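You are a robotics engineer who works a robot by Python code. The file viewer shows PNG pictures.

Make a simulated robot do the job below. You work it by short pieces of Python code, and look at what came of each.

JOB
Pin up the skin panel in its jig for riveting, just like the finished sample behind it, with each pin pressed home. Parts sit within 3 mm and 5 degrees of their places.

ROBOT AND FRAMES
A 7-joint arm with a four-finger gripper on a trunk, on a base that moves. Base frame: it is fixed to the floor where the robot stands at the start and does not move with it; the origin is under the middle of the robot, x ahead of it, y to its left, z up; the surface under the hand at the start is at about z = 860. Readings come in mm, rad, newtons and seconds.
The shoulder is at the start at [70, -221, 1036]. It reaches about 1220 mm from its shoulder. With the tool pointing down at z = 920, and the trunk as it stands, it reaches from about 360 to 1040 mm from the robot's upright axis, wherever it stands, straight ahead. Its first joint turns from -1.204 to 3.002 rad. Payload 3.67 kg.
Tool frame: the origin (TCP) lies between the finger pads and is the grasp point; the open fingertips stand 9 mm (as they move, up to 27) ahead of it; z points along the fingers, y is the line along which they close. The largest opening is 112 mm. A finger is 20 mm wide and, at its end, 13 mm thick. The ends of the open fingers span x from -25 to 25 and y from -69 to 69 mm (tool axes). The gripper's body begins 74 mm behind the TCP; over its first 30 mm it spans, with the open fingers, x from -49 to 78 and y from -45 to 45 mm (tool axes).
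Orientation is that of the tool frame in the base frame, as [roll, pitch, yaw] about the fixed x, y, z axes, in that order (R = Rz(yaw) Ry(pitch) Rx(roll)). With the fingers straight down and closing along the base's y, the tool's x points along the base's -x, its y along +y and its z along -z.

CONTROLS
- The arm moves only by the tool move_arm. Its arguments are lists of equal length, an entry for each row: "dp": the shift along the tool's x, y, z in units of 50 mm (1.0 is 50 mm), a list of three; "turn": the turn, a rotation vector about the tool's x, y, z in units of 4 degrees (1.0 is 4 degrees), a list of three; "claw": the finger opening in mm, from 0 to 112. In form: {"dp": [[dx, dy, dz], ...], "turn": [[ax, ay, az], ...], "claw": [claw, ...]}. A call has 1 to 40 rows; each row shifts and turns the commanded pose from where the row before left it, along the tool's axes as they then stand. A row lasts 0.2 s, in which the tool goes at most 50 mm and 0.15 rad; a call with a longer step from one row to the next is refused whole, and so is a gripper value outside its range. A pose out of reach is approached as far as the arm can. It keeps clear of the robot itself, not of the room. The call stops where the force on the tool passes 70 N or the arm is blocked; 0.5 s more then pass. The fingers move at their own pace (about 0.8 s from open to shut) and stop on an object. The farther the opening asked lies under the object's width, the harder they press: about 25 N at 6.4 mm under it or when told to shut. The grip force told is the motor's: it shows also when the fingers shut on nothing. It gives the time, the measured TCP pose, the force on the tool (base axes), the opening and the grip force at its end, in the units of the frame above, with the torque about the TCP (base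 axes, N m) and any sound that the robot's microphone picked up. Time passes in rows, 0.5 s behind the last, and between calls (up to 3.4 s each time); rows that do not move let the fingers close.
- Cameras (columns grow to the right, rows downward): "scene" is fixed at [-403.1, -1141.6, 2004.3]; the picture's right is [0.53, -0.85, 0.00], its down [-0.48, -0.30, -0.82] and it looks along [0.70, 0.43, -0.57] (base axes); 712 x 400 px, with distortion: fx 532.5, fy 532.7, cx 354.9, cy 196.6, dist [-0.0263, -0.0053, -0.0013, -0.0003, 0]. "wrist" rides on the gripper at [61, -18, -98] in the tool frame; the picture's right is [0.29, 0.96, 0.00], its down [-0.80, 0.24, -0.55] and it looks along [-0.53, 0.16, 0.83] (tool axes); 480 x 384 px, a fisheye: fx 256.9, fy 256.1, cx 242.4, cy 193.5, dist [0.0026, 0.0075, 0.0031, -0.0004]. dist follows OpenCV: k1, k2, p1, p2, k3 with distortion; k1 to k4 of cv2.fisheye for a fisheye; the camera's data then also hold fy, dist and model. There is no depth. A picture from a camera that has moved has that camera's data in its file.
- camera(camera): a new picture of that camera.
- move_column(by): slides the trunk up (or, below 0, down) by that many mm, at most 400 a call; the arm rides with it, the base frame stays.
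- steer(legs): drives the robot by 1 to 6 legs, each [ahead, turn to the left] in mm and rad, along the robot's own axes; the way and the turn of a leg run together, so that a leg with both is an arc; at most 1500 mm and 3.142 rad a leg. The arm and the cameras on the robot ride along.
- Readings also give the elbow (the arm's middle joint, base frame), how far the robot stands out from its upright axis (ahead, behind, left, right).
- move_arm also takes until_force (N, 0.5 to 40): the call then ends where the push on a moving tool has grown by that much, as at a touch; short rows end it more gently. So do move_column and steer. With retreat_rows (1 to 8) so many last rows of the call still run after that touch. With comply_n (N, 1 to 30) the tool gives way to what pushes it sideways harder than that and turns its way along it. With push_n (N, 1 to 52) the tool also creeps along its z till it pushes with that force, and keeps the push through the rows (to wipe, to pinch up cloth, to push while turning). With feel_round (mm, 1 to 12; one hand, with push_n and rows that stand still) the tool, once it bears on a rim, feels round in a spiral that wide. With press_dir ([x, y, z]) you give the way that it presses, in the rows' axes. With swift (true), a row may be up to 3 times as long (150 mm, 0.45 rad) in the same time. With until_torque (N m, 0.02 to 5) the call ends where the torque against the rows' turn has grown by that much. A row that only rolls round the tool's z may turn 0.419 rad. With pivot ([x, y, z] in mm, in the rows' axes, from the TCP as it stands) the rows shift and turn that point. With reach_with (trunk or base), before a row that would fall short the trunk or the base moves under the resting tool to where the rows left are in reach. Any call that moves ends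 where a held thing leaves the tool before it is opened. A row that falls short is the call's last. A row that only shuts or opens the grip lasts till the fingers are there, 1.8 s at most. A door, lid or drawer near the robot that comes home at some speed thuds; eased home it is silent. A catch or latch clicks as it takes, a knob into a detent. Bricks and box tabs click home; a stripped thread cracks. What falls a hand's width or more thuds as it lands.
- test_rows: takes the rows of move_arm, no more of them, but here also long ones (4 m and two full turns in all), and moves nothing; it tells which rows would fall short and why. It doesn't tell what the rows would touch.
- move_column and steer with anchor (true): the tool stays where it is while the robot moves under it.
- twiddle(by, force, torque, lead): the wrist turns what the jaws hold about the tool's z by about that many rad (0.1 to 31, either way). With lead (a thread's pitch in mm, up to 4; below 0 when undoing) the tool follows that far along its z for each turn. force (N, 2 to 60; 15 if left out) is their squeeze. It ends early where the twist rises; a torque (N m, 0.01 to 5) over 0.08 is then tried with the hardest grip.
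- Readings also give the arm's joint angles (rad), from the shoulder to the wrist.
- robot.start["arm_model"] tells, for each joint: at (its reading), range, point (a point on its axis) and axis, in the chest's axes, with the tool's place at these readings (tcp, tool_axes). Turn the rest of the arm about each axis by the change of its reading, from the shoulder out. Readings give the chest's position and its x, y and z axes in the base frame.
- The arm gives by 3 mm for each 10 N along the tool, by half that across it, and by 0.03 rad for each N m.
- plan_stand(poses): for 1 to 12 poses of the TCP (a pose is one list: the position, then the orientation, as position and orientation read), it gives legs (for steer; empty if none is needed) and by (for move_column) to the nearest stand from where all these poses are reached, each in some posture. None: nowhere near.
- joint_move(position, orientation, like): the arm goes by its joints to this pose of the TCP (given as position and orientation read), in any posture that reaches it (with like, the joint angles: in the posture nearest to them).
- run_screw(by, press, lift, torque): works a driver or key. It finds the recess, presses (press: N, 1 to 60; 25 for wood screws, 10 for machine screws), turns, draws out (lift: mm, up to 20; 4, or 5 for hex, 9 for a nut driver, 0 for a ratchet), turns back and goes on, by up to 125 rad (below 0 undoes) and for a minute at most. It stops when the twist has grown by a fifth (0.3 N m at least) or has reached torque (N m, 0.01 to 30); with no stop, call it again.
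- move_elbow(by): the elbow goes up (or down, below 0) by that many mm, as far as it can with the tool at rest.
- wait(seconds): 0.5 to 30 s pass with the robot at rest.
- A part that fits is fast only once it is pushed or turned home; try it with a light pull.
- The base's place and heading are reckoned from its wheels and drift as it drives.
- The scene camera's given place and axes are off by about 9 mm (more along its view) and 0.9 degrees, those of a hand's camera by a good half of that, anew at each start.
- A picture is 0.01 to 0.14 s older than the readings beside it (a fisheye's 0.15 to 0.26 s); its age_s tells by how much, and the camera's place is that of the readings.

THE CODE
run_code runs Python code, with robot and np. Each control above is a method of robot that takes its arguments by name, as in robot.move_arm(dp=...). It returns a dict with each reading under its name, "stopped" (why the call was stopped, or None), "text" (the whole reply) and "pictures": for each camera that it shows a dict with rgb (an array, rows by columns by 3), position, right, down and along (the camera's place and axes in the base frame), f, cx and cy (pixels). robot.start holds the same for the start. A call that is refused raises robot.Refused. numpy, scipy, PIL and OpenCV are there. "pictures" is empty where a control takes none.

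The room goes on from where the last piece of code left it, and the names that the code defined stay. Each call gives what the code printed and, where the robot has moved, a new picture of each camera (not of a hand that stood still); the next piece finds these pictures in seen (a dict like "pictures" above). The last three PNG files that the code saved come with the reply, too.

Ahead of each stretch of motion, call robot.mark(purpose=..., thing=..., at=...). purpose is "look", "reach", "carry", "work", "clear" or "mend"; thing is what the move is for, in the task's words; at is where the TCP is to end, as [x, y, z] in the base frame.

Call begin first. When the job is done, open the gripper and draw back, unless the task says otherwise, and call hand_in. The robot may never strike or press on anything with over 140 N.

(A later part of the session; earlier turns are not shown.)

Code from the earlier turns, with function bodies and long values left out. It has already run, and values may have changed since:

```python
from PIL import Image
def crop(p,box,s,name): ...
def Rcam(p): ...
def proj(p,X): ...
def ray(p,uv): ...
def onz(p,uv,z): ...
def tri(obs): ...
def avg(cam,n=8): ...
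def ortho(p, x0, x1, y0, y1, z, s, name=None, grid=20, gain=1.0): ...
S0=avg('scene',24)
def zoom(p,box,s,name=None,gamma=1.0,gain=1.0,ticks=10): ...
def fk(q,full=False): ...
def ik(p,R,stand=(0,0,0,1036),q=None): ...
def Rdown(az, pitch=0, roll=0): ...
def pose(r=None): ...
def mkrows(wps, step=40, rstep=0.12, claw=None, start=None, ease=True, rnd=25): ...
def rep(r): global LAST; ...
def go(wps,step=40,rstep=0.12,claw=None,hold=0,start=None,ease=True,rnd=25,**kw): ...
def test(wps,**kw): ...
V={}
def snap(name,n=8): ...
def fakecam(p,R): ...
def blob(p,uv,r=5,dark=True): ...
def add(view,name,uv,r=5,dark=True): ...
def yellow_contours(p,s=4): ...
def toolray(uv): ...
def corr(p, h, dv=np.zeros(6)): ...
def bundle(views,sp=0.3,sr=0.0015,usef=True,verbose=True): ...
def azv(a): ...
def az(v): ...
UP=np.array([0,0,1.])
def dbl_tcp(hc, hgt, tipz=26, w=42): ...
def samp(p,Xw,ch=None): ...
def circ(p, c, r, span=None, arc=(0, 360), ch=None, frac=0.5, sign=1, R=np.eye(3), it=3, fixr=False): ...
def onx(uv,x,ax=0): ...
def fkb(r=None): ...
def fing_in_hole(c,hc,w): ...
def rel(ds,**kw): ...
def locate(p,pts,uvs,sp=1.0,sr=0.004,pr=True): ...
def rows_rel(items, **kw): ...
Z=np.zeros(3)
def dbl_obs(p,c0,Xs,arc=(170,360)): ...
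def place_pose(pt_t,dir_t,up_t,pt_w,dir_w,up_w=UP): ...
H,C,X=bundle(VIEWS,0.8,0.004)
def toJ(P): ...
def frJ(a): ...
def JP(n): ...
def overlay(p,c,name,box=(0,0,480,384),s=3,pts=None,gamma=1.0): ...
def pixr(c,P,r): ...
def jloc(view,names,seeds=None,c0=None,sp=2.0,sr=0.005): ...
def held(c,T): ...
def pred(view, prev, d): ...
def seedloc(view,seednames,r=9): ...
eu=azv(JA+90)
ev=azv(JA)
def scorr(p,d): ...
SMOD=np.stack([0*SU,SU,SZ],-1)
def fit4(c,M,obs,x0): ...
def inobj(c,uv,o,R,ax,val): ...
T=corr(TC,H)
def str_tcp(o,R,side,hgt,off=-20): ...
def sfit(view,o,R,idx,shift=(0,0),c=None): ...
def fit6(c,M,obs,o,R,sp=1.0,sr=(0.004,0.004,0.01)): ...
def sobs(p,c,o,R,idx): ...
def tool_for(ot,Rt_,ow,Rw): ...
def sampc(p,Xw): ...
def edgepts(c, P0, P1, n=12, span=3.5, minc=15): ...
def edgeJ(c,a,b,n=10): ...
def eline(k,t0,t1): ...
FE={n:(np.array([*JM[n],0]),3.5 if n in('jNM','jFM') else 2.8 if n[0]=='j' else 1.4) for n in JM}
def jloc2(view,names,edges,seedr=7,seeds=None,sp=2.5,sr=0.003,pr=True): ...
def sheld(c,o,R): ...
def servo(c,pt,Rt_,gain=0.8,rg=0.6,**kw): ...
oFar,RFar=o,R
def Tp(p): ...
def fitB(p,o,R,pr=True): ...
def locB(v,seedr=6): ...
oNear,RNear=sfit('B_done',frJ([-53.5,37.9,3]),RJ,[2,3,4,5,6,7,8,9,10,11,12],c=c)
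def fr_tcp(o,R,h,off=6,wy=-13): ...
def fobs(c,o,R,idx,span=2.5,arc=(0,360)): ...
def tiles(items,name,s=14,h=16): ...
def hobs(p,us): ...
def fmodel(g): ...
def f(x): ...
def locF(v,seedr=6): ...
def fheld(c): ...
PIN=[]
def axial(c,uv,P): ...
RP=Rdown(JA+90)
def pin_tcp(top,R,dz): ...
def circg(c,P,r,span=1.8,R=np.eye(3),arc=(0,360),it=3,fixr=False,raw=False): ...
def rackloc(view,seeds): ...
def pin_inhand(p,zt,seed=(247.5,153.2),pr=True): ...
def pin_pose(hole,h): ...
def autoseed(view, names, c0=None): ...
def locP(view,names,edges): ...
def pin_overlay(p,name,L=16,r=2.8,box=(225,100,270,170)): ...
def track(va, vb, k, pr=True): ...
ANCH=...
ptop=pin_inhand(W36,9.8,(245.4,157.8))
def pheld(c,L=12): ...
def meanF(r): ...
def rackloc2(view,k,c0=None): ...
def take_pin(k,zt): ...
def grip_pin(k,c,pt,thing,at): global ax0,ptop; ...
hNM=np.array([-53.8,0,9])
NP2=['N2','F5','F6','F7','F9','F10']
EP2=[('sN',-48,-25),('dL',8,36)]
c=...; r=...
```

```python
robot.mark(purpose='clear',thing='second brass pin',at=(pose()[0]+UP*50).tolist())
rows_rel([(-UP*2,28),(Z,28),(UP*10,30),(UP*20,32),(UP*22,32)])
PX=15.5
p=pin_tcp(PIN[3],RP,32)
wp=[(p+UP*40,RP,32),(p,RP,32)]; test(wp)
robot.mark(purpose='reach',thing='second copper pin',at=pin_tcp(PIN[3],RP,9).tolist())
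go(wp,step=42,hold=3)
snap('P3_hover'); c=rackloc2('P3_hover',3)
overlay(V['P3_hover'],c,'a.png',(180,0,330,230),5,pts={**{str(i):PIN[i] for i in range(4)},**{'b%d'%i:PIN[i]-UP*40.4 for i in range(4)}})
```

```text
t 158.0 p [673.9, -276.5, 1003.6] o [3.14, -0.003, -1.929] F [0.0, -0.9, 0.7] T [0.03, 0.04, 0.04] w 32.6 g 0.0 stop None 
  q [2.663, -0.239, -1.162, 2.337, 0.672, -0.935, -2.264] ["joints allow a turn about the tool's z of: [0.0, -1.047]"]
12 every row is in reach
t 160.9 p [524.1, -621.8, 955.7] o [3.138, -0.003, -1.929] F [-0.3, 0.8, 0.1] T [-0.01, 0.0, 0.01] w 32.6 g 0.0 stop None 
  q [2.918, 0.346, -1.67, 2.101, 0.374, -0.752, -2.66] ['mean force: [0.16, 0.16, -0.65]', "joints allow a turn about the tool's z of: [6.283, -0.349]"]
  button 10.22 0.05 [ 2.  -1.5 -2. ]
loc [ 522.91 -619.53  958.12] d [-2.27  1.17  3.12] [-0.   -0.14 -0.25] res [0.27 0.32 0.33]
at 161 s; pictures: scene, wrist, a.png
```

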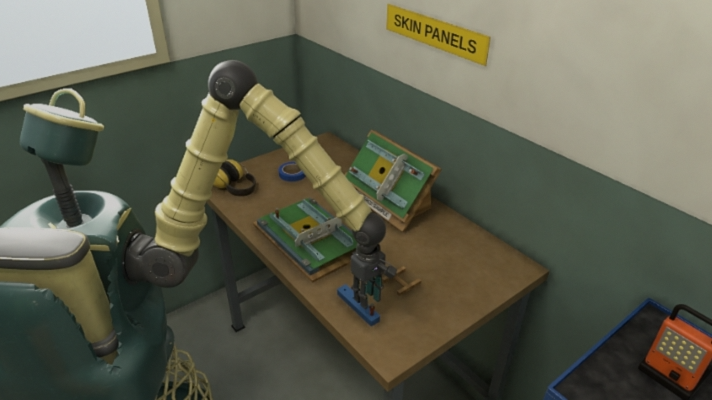

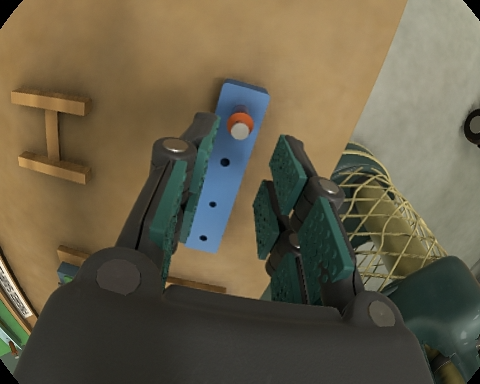

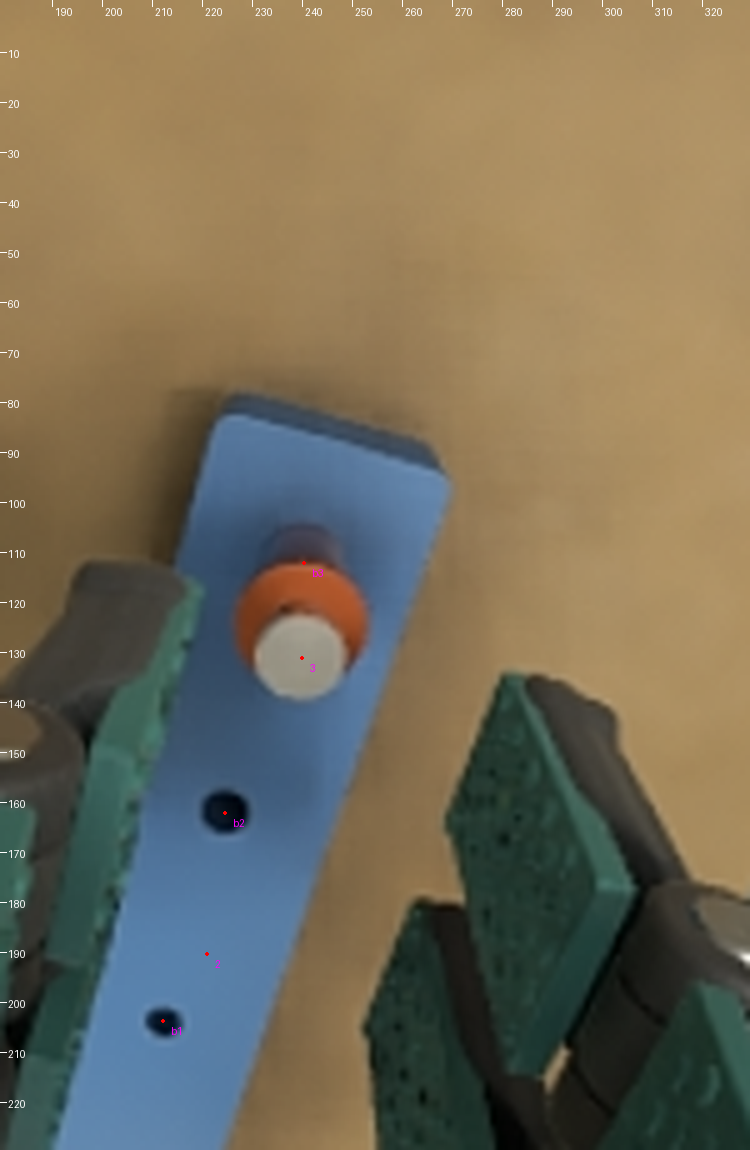

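```python
c,pt=take_pin(3,9.3)
assert abs(pt[1])<2.5 and 11<pt[0]<19 and 7.5<pt[2]<11.5
ANCH=[onz(c,blob(V['P3_low'],proj(c,a),0.01+4,True),872) if False else a for a in ANCH]
grip_pin(3,c,pt,'second copper pin',frJ([53.7,-66,52]))
hFR=np.array([53.55,-81.5,3])
p,R=pin_pose(hFR,21)
wp=[(frJ([-45,-290,105]),R),(p+UP*30,R),(p,R)]
test(wp,step=30)
go(wp,step=32,rnd=14,hold=3)
W39=snap('P3_over')
overlay(W39,corr(W39,H),'a.png',pts={n:frJ(FE[n][0]) for n in FE if n[0] in 'FNd'}); pin_overlay(W39,'b.png',L=10,r=2.3)
```

```text
t 162.5 p [527.5, -623.8, 927.6] o [-3.14, 0.004, -1.929] F [0.0, -0.5, 0.2] T [-0.01, -0.04, -0.01] w 26.4 g 0.1 stop None 
  q [2.925, 0.393, -1.656, 2.105, 0.398, -0.705, -2.677] ['mean force: [0.01, -0.65, 0.0]', "joints allow a turn about the tool's z of: [6.283, -0.349]"]
  button 10.34 0.05 [ 1.5  0.  -2. ]
loc [ 526.64 -623.37  930.08] d [-1.62 -0.44  2.77] [ 0.01 -0.16 -0.3 ] res [0.28 0.41 0.46]
pin in tool [14.07  1.39  8.28] [-0.0068, -0.0052, -1.0]
t 163.4 p [527.2, -623.8, 927.2] o [-3.141, 0.004, -1.929] F [0.3, 0.0, 0.5] T [0.01, 0.01, 0.01] w 15.5 g 25.5 stop None 
  q [2.925, 0.393, -1.66, 2.105, 0.396, -0.707, -2.679] ['mean force: [-0.06, 0.2, -0.35]', "joints allow a turn about the tool's z of: [6.283, -0.349]"]
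loc [ 525.38 -623.75  930.8 ] d [-2.27  0.43  2.77] [ 0.15 -0.14 -0.25] res [0.04 0.08 0.34 0.11 0.08 0.12 0.15]
[13.29  0.33  8.98] [-0.0091, -0.0027, -1.0]
t 165.4 p [526.6, -622.6, 956.9] o [-3.141, 0.004, -1.929] F [-0.3, 0.6, -0.5] T [0.0, -0.02, -0.01] w 15.5 g 24.7 stop None 
  q [2.925, 0.351, -1.672, 2.089, 0.374, -0.763, -2.66] ["joints allow a turn about the tool's z of: [6.283, -0.349]"]
  pin top [13.48  0.94  8.98] 10.47 0.06 collar [13.99  0.83 19.68] 0.1
  pin top [13.54  0.93  8.98] 10.4 0.06 collar [14.02  0.96 19.68] 0.15
13 every row is in reach
t 168.8 p [746.6, -394.6, 965.6] o [3.141, 0.001, -1.937] F [-0.3, -0.1, 0.0] T [0.0, 0.01, -0.02] w 15.5 g 24.8 stop None 
  q [2.615, 0.068, -1.192, 2.114, 0.627, -0.862, -2.293] ['mean force: [0.45, -0.06, -0.41]', "joints allow a turn about the tool's z of: [5.76, -1.222]"]
at 169 s; pictures: scene, wrist, a.png, b.png
```

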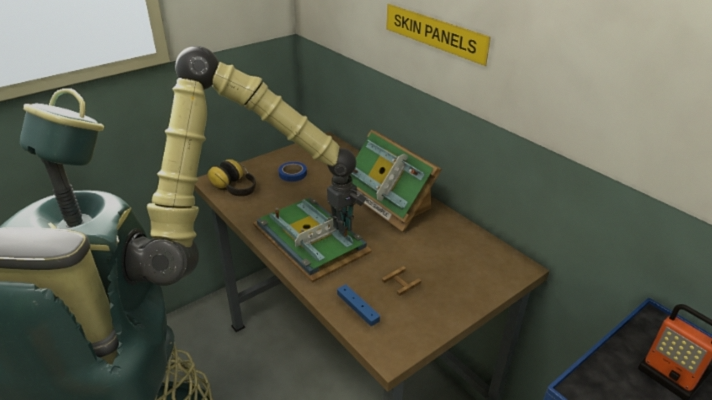

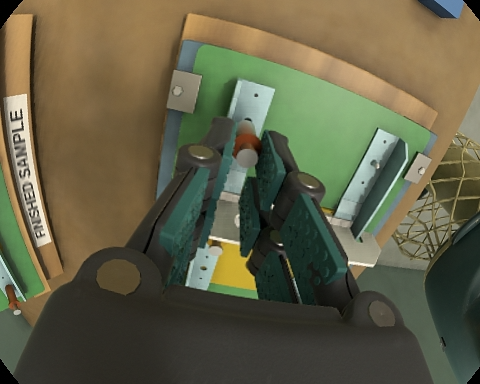

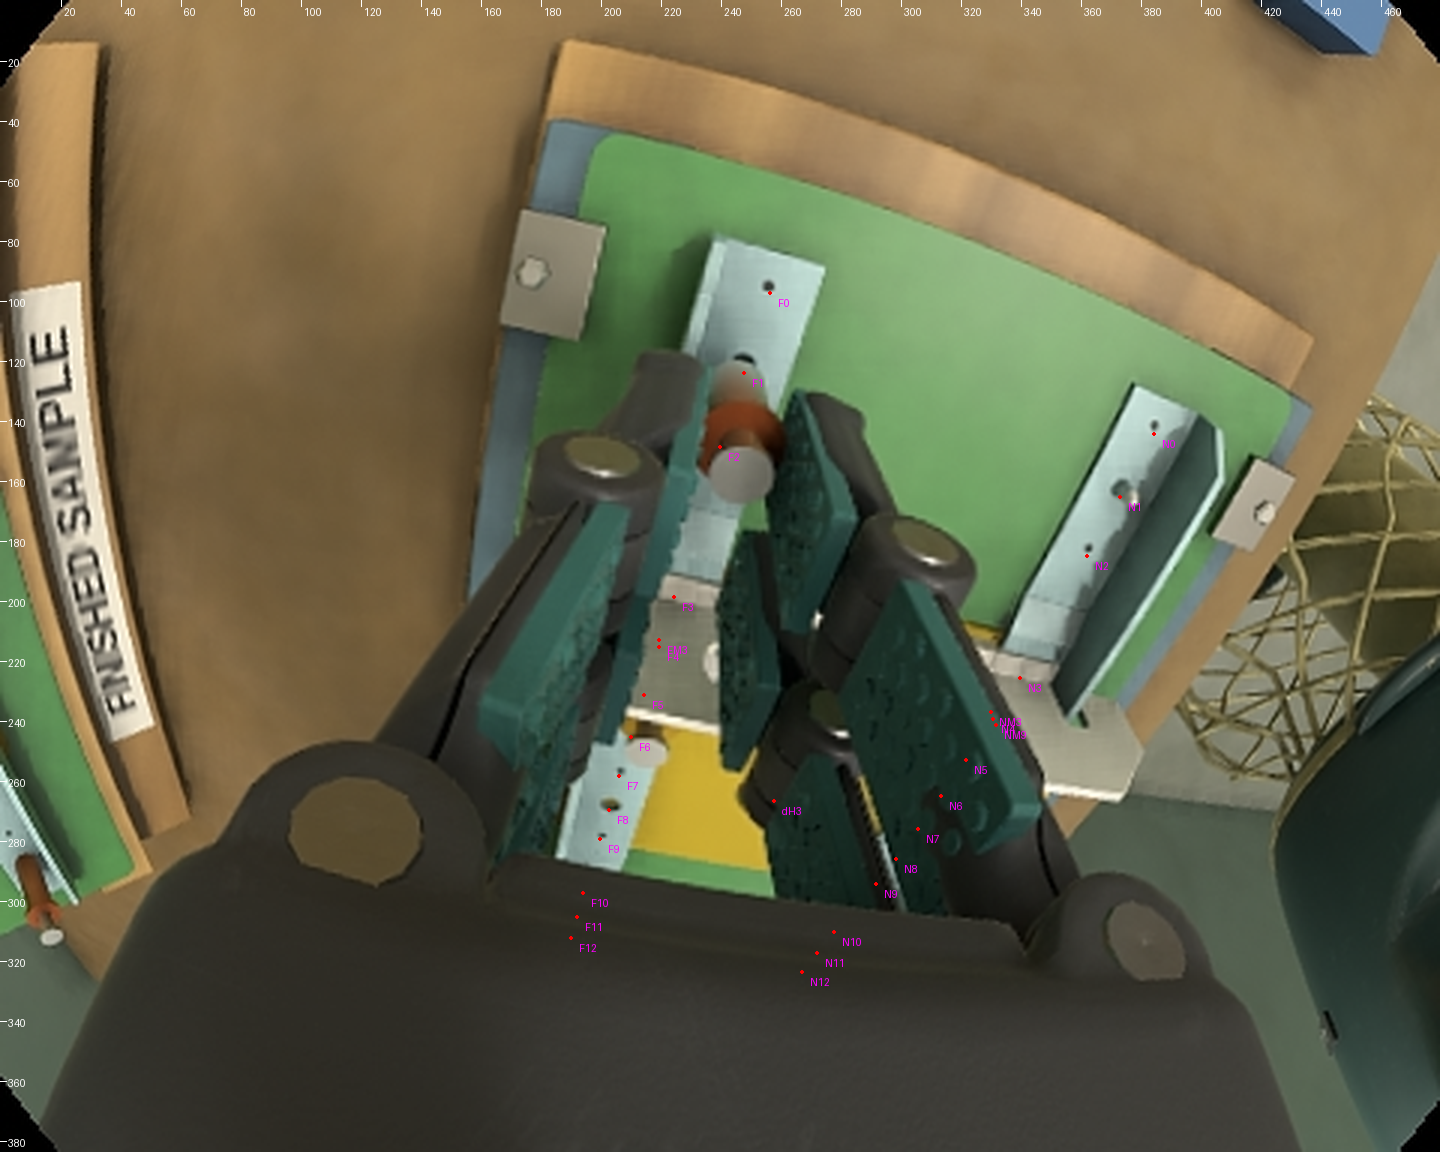

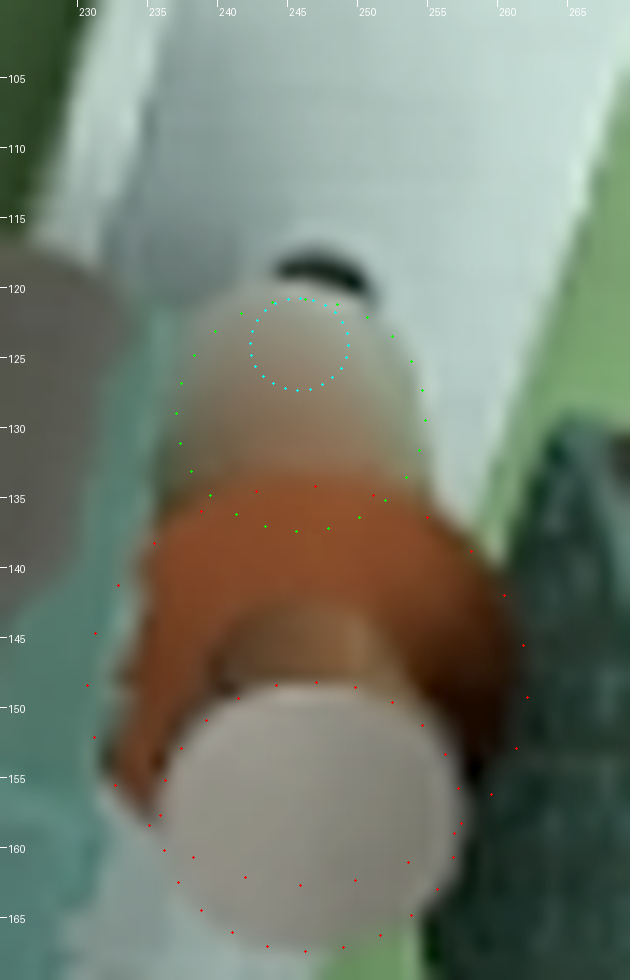

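```python
ptop=pin_inhand(W39,7.4,proj(T,ptop)); ax0=np.array([-0.005,0.002,-1.])
NP3=['F0','N0','N2','F7','F9']; EP3=[('sR',-80,85),('sF',-68,-52),('sN',-62,-25)]
c=locP('P3_over',NP3,EP3); print(pheld(c,12))
servo(c,*pin_pose(hFR,13),gain=0.85,rg=0.4,step=2.2,until_force=3,hold=2)
snap('P3_over2'); c=locP('P3_over2',NP3,EP3); h=pheld(c,12); print(h); pin_overlay(V['P3_over2'],'b.png',L=10,r=2.3)
```

```text
pin top [14.23  0.71  7.4 ] 10.26 0.06 collar [14.75  0.53 18.1 ] 0.15
loc [ 746.93 -395.68  966.06] d [0.04 1.32 0.51] [ 0.14  0.04 -0.34] pts [0.3  0.23 0.31 0.15 0.1 ] edges [('sR', 12, 0.25, -0.0), ('sF', 12, 0.04, -0.39), ('sN', 12, 0.07, 0.36)]
{'shoulder': array([ 55.25, -82.94,  24.55]), 'tip': array([ 55.27, -82.98,  12.55])}
t 170.3 p [746.9, -394.5, 960.3] o [3.14, -0.001, -1.93] F [0.7, 1.0, -0.2] T [0.01, 0.01, 0.0] w 15.5 g 24.5 stop None 
  q [2.616, 0.075, -1.183, 2.121, 0.628, -0.845, -2.302] ['mean force: [0.12, -0.51, -0.47]', "joints allow a turn about the tool's z of: [5.76, -1.222]"]
loc [ 745.7  -395.32  958.4 ] d [-0.42 -0.31 -0.83] [ 0.25  0.04 -0.39] pts [0.27 0.26 0.38 0.1  0.2 ] edges [('sR', 12, 0.2, 0.0), ('sF', 12, 0.05, -0.55), ('sN', 12, 0.06, 0.28)]
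{'shoulder': array([ 54.02, -82.91,  16.84]), 'tip': array([ 54.02, -82.91,   4.84])}
at 170 s; pictures: scene, wrist, b.png
```

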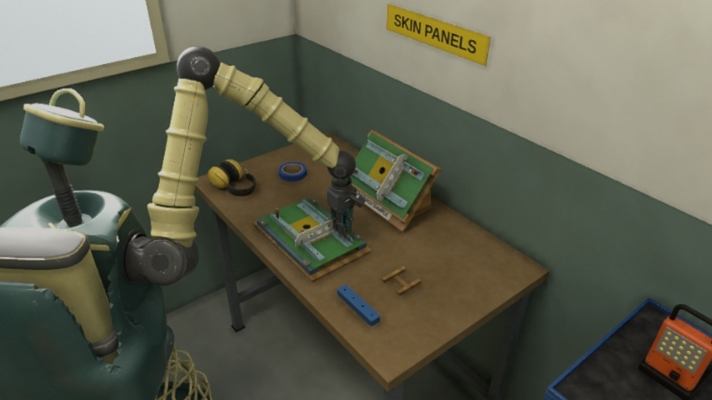

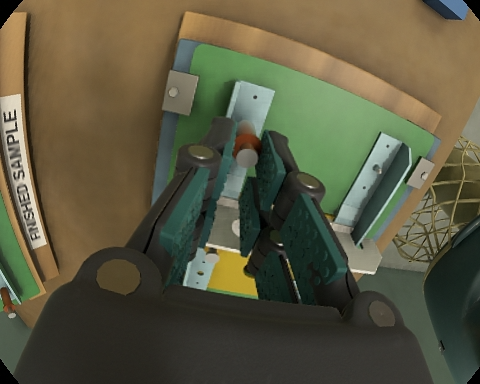

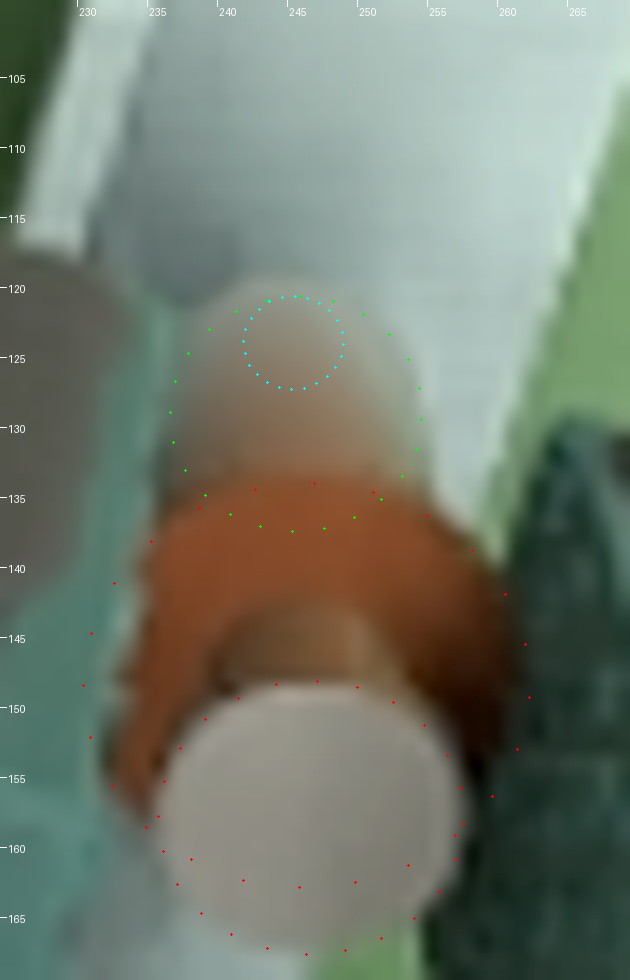

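```python
ax0=np.array([-0.011,0.002,-1.])
rel([eu*1.5-ev*0.3-UP*0.5],step=2,ease=False,hold=2)
snap('P3_over3'); c=locP('P3_over3',NP3,EP3); h=pheld(c,12); print(h)
e=hFR[:2]-h['tip'][:2]
if np.hypot(*e)<1.1:
    robot.mark(purpose='work',thing='second copper pin',at=pin_pose(hFR,0)[0].tolist())
    rel([(ev*e[0]+eu*e[1])*0.6-UP*0.5,-UP*12],step=1.5,rnd=0.2,ease=False,until_force=5)
    snap('P3_in'); c=locP('P3_in',NP3,EP3); pin_inhand(V['P3_in'],ptop[2],proj(T,ptop)); print(pheld(c,12)); pin_overlay(V['P3_in'],'a.png',L=10,r=2.3)
```

```text
t 171.0 p [746.3, -392.7, 958.9] o [3.14, -0.001, -1.93] F [0.5, 0.7, 0.5] T [-0.01, -0.02, 0.02] w 15.5 g 25.0 stop None 
  q [2.616, 0.073, -1.18, 2.124, 0.628, -0.843, -2.3] ['mean force: [-0.29, -0.01, -0.27]', "joints allow a turn about the tool's z of: [5.76, -1.222]"]
loc [ 746.27 -393.11  957.87] d [-0.1  -0.48 -0.52] [ 0.09  0.13 -0.37] pts [0.25 0.15 0.28 0.23 0.14] edges [('sR', 12, 0.19, -0.03), ('sF', 12, 0.11, -0.55), ('sN', 12, 0.09, 0.29)]
{'shoulder': array([ 53.8 , -80.97,  16.35]), 'tip': array([ 53.8 , -81.07,   4.35])}
t 173.1 p [745.7, -392.9, 949.9] o [3.138, 0.001, -1.93] F [-1.9, 1.2, -0.9] T [0.04, 0.04, -0.05] w 15.5 g 24.9 stop stopped in row 8: the force on the tool changed by as much as was asked; the commanded pose now lies on the row's line, as far along as the tool got 
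  q [2.609, 0.086, -1.175, 2.128, 0.641, -0.831, -2.309] ["joints allow a turn about the tool's z of: [5.76, -1.222]", "stopped in row 8: the force on the tool changed by as much as was asked; the commanded pose now lies on the row's line, as far along as the tool got"]
loc [ 745.9  -393.57  949.11] d [-0.1  -0.31 -0.08] [ 0.04  0.02 -0.42] pts [0.66 0.36 0.26 0.23 1.15] edges [('sR', 12, 0.25, 0.17), ('sF', 12, 0.08, -0.59), ('sN', 12, 0.12, 0.43)]
  pin top [14.49  0.3   7.4 ] 10.38 0.05 collar [14.68  0.44 18.1 ] 0.14
{'shoulder': array([ 53.51, -81.52,   7.58]), 'tip': array([ 53.5 , -81.62,  -4.42])}
at 173 s; pictures: scene, wrist, a.png
```

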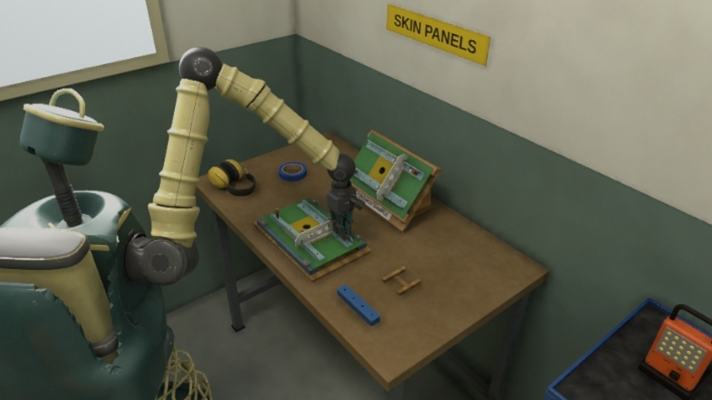

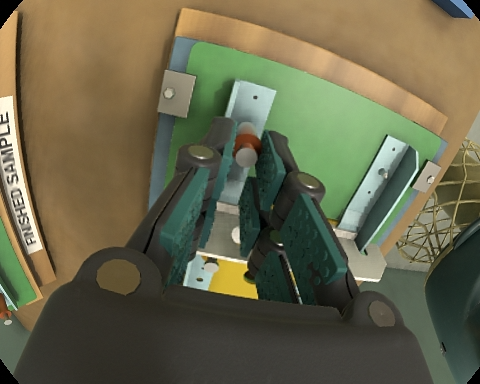

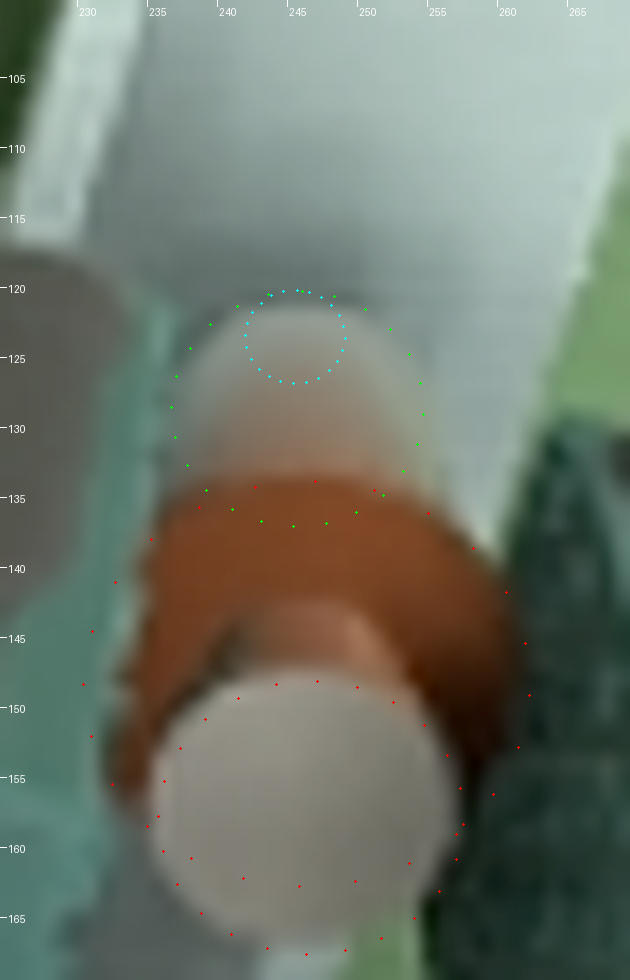

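```python
r=rel([eu*0.4-ev*0.3-UP*12.5],step=1.5,ease=False,until_force=22,hold=1)
snap('P3_in2'); c=locP('P3_in2',NP3[:4],EP3); pin_inhand(V['P3_in2'],ptop[2],proj(T,ptop)); print(pheld(c,12)); pin_overlay(V['P3_in2'],'a.png',L=10,r=2.3)
if 'snap' in r['text']:
    r=rel([UP*(r['force'][2]+5)*0.45],step=2.5,ease=False,hold=2)
    snap('P3_pull'); c=locP('P3_pull',NP3[:4],EP3); print(pheld(c,12))
```

```text
t 175.3 p [745.6, -394.0, 943.2] o [-3.14, -0.007, -1.929] F [-0.7, -0.5, 11.2] T [-0.15, 0.03, -0.01] w 15.5 g 24.7 stop None 
  q [2.606, 0.091, -1.164, 2.133, 0.642, -0.806, -2.307] ["joints allow a turn about the tool's z of: [5.76, -1.222]", 'heard: snap']
loc [ 745.95 -393.41  943.04] d [ 0.35 -0.05 -0.48] [ 0.09 -0.13 -0.3 ] pts [0.35 0.4  0.18 7.42] edges [('sR', 12, 0.2, 0.1), ('sF', 12, 0.08, -0.65), ('sN', 12, 0.07, 0.44)]
  pin top [14.45  0.11  7.4 ] 10.47 0.1 collar [14.68  0.34 18.1 ] 0.1
{'shoulder': array([ 53.86, -81.64,   1.6 ]), 'tip': array([ 53.93, -81.81, -10.4 ])}
t 176.4 p [745.7, -394.3, 943.3] o [3.136, 0.0, -1.928] F [-1.2, 0.5, -4.1] T [0.05, 0.03, 0.0] w 15.5 g 25.2 stop None 
  q [2.611, 0.094, -1.166, 2.131, 0.639, -0.815, -2.306] ['mean force: [-1.05, 0.57, -4.15]', "joints allow a turn about the tool's z of: [5.76, -1.222]"]
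loc [ 744.05 -394.12  947.74] d [-3.43  0.51  3.59] [ 0.1  -2.62 -0.52] pts [0.75 0.06 0.4  3.75] edges [('sR', 12, 0.26, -0.06), ('sF', 12, 0.1, 1.03), ('sN', 12, 0.22, 2.09)]
{'shoulder': array([ 54.02, -81.88,   5.99]), 'tip': array([ 54.52, -81.78,  -6.  ])}
at 176 s; pictures: scene, wrist, a.png
```

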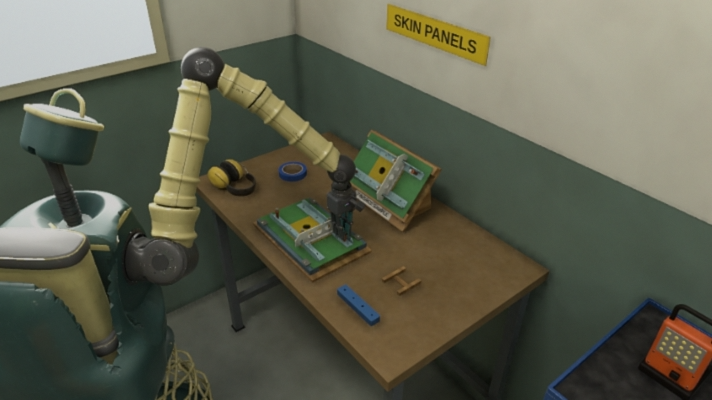

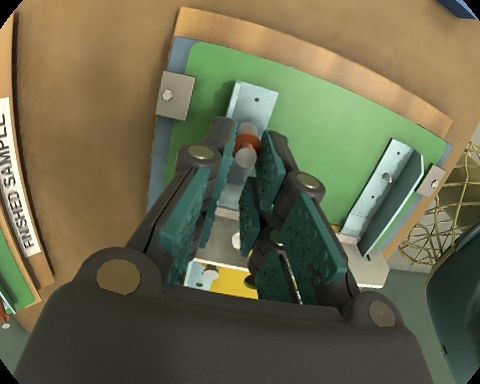

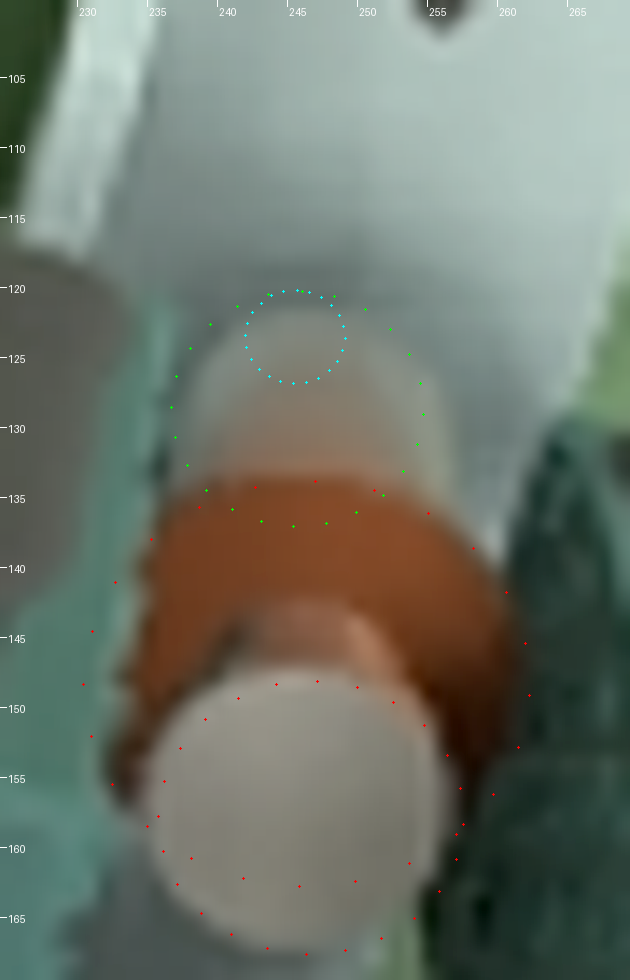

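```python
c=locP('P3_pull',NP3[:3],EP3); h=pheld(c,12); print(h)
assert h['shoulder'][2]<3.2
pe=frJ([5,-70,215])
robot.mark(purpose='clear',thing='second copper pin',at=pe.tolist())
rows_rel([(-UP*1,28),(Z,28),(UP*10,30),(UP*22,32)])
go([(pose()[0]+UP*35,None,45),(pe,None,112)],step=35,hold=3)
WE=snap('end',16); SE=avg('scene',16)
zoom(WE,(100,0,420,300),4,'a.png',ticks=20)
zoom(SE,(240,120,450,290),6,'b.png',0.85,1.3)
```

```text
loc [ 746.61 -393.67  943.28] d [-0.87  0.96 -0.88] [ 0.03 -0.03 -0.28] pts [1.11 0.34 0.18] edges [('sR', 12, 0.28, 0.12), ('sF', 12, 0.08, -0.22), ('sN', 12, 0.09, 0.4)]
{'shoulder': array([ 54.3 , -81.36,   1.75]), 'tip': array([ 54.3 , -81.46, -10.25])}
t 178.8 p [745.7, -393.0, 976.3] o [3.141, 0.001, -1.929] F [-0.2, 0.9, -0.6] T [0.01, 0.04, -0.03] w 32.5 g 0.1 stop None 
  q [2.63, 0.054, -1.196, 2.112, 0.606, -0.876, -2.283] ["joints allow a turn about the tool's z of: [5.934, -1.222]"]
t 180.8 p [698.1, -379.8, 1110.3] o [3.14, 0.006, -1.927] F [0.9, 1.1, 0.7] T [0.03, 0.02, 0.02] w 112.0 g 0.0 stop None 
  q [2.731, -0.12, -1.328, 2.082, 0.482, -1.126, -2.246] ['mean force: [-0.04, 0.03, 0.23]', "joints allow a turn about the tool's z of: [5.934, -1.047]"]
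at 181 s; pictures: scene, wrist, a.png, b.png
```

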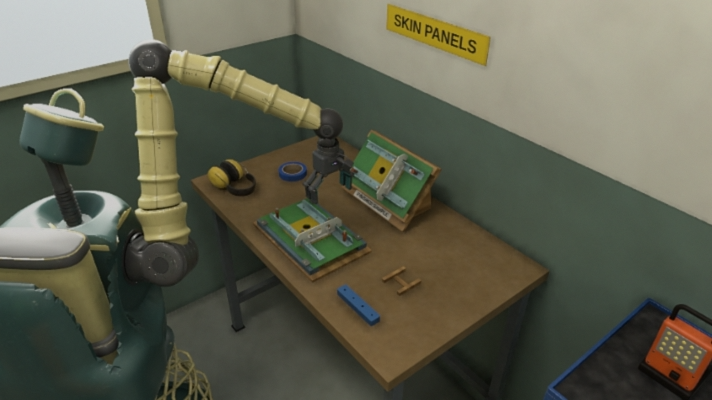

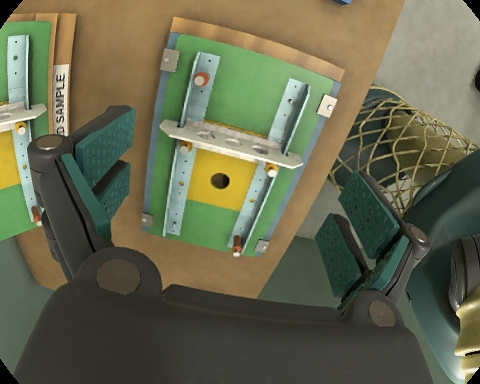

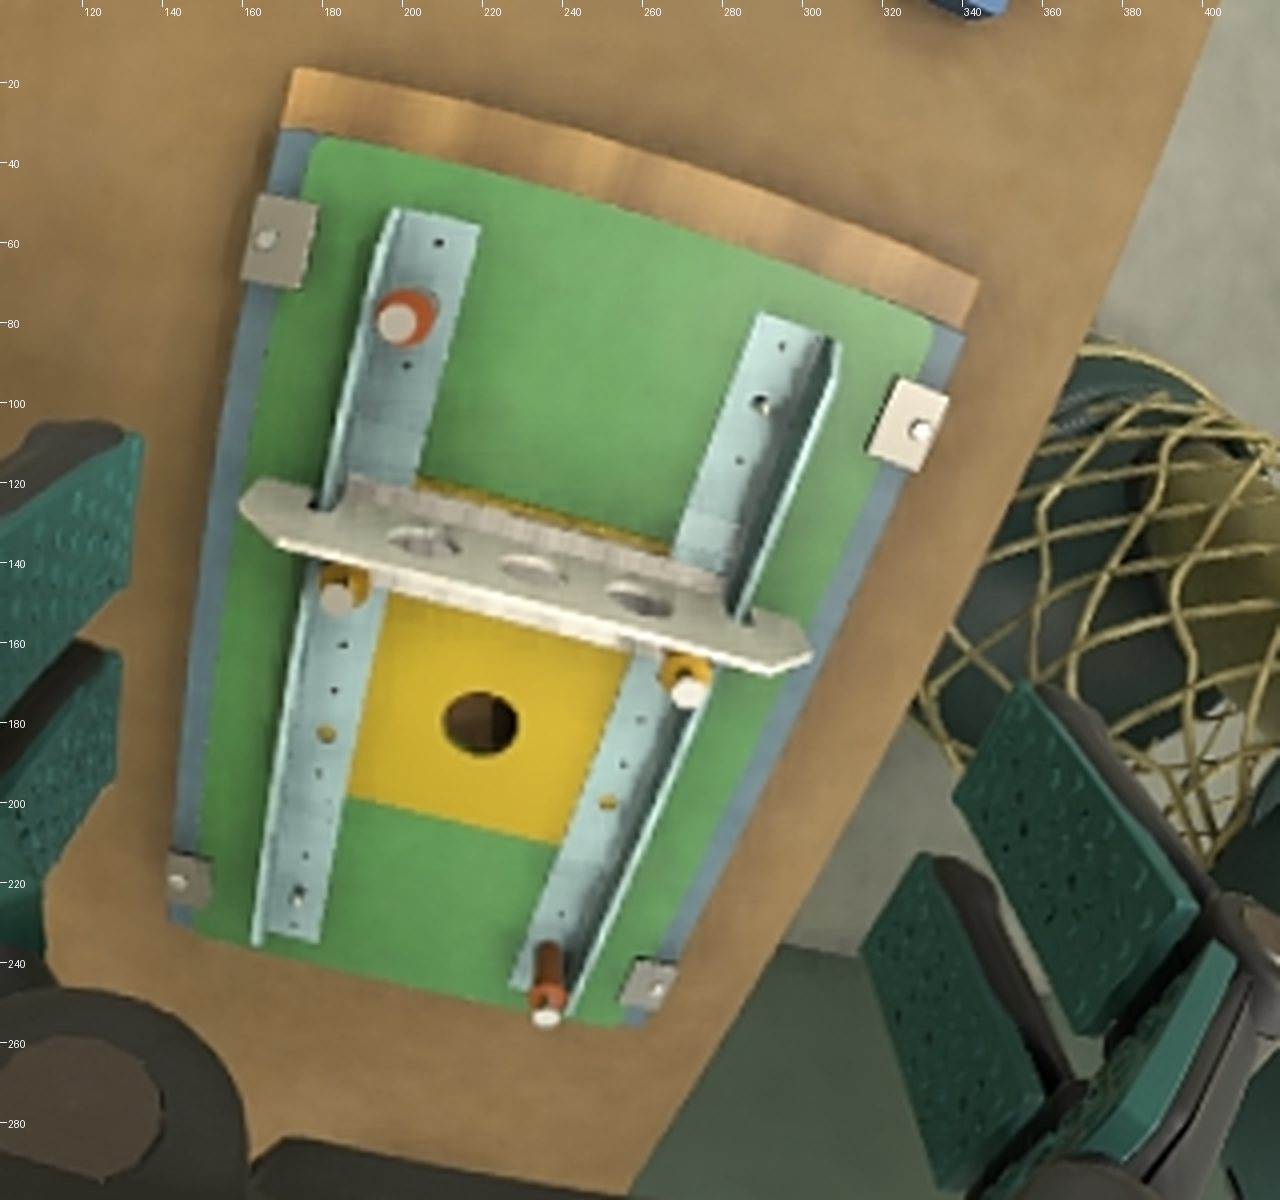

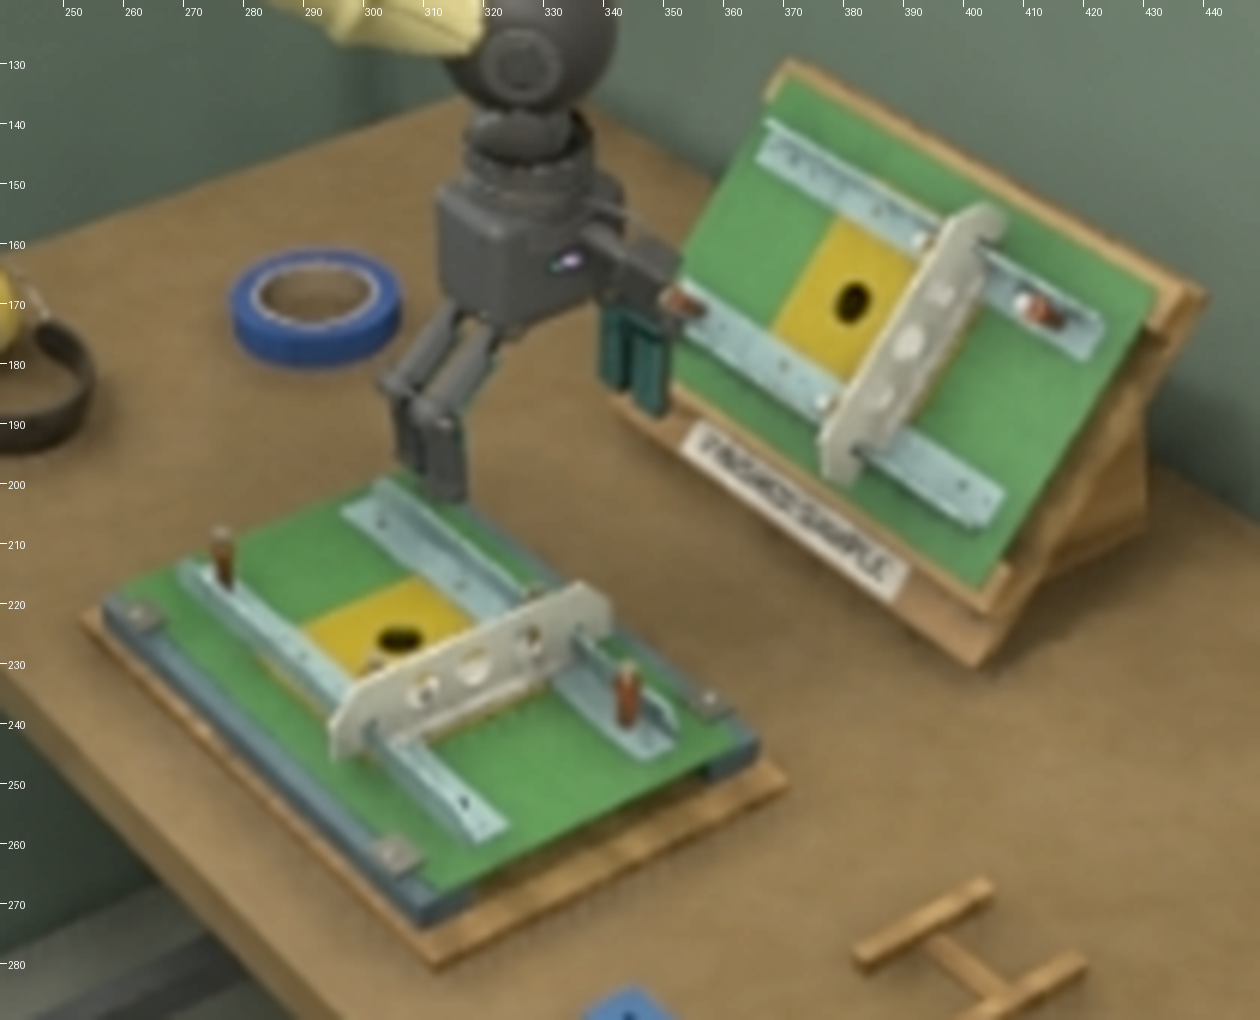

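```python
c=locP('end',['F0','F2','F6','F7','F9','N0','N2','N7','N10'],[('sR',-80,85),('sF',-55,-35),('sF',40,130),('sN',40,130),('sL',-25,40),('dL',-35,35)])
for n,P in dict(FR=(53.8,-81.4,43.4),FM=(53.7,0,49.4),NM=(-53.7,0,49.4),NL=(-53.7,157.3,43.4)).items():
    a,d,e=circg(c,frJ(P),5.15,span=2.2); print(n,toJ(a)-P,d,e)
print('doubler hole',toJ(circ(c,frJ([0,57.5,3]),14,frac=0.35)[0]))
for nm,o,R,idx in (('near',oNear,RNear,[0,2,6,7,10]),('far',oFar,RFar,[0,2,6,7,9,10])):
    o,R=sfit('end',o,R,idx,c=c); print(nm,[toJ(o+R@SMOD[i]) for i in (1,4,11)])
d=np.abs(SE['rgb'].astype(float)-S0['rgb']).max(2); Image.fromarray(np.clip(d*5,0,255).astype(np.uint8)).resize((1424,800)).save('a.png')
```

```text
loc [ 700.22 -380.46 1108.72] d [ 0.09 -0.97 -1.68] [ 0.15 -0.1  -0.42] pts [0.48 0.49 0.04 0.12 0.09 0.24 0.4  0.42 0.52] edges [('sR', 12, 0.1, -0.1), ('sF', 12, 0.18, -0.28), ('sF', 12, 0.15, -0.38), ('sN', 12, 0.17, -0.03), ('sL', 12, 0.09, 0.01), ('dL', 12, 0.03, 0.13)]
FR [ 1.43 -0.96 -0.  ] 10.21 0.09
FM [ 0.39 -0.66 -0.  ] 10.2 0.17
NM [-0.36  0.13 -0.  ] 10.72 0.23
NL [-0.15 -0.39 -0.  ] 9.65 0.21
doubler hole [-0.01 57.63  3.  ]
[ 681.81 -256.93  896.44  -20.71] [0.22 0.28 0.23 0.4  0.14]
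[ 681.81 -256.93  896.44  -20.71] [0.22 0.28 0.23 0.4  0.14]
near [array([-53.94, -81.09,   2.76]), array([-53.91,   0.31,   5.76]), array([-53.85, 157.61,   2.76])]
[ 782.26 -295.41  896.85  -20.58] [0.18 0.19 0.04 0.11 0.09 0.16]
[ 782.29 -295.43  896.87  -20.6 ] [0.18 0.19 0.07 0.12 0.19 0.17]
far [array([ 53.9 , -81.61,   3.18]), array([53.76, -0.21,  6.18]), array([ 53.5 , 157.09,   3.18])]
at 181 s; pictures: a.png
```

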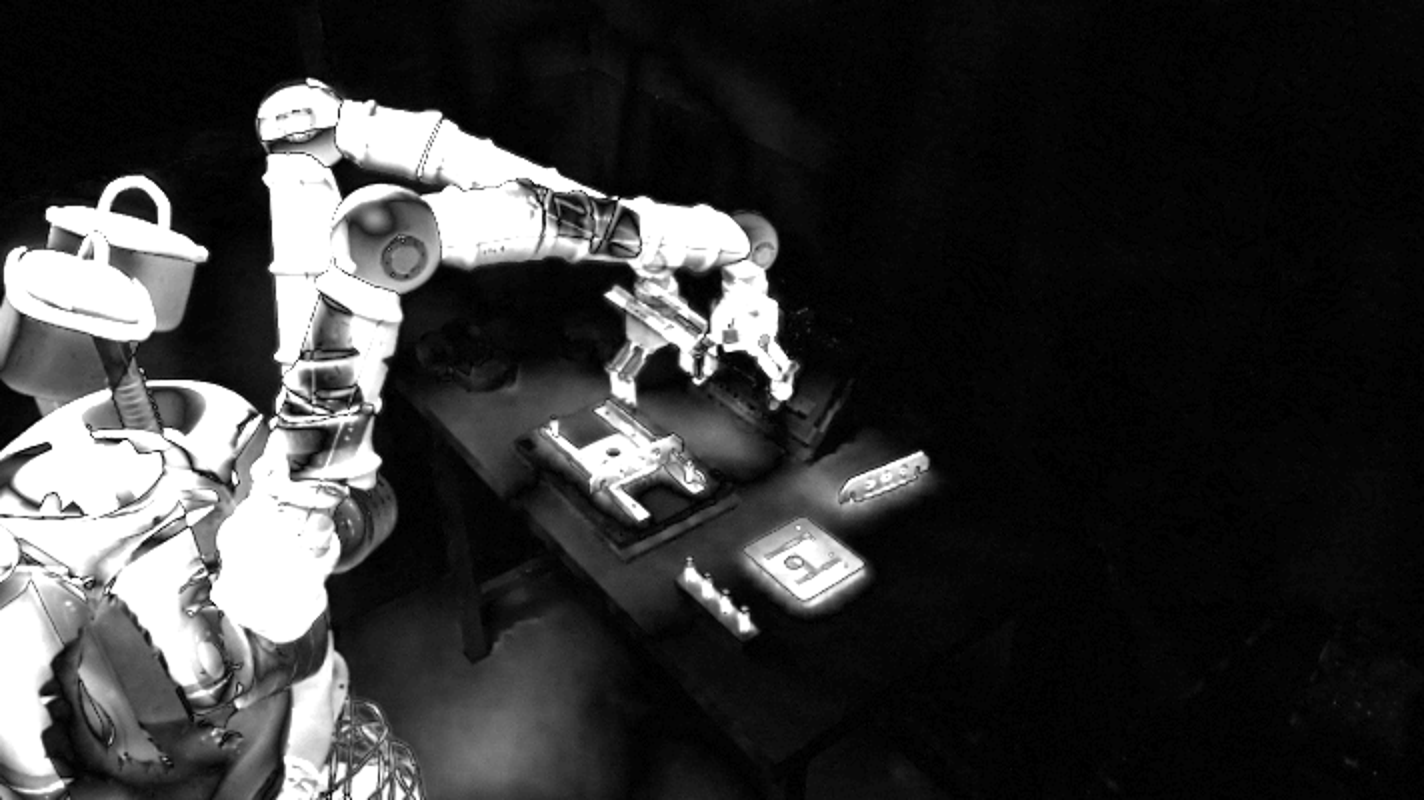

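Request:
hand_in()

```text
Handed in.
```

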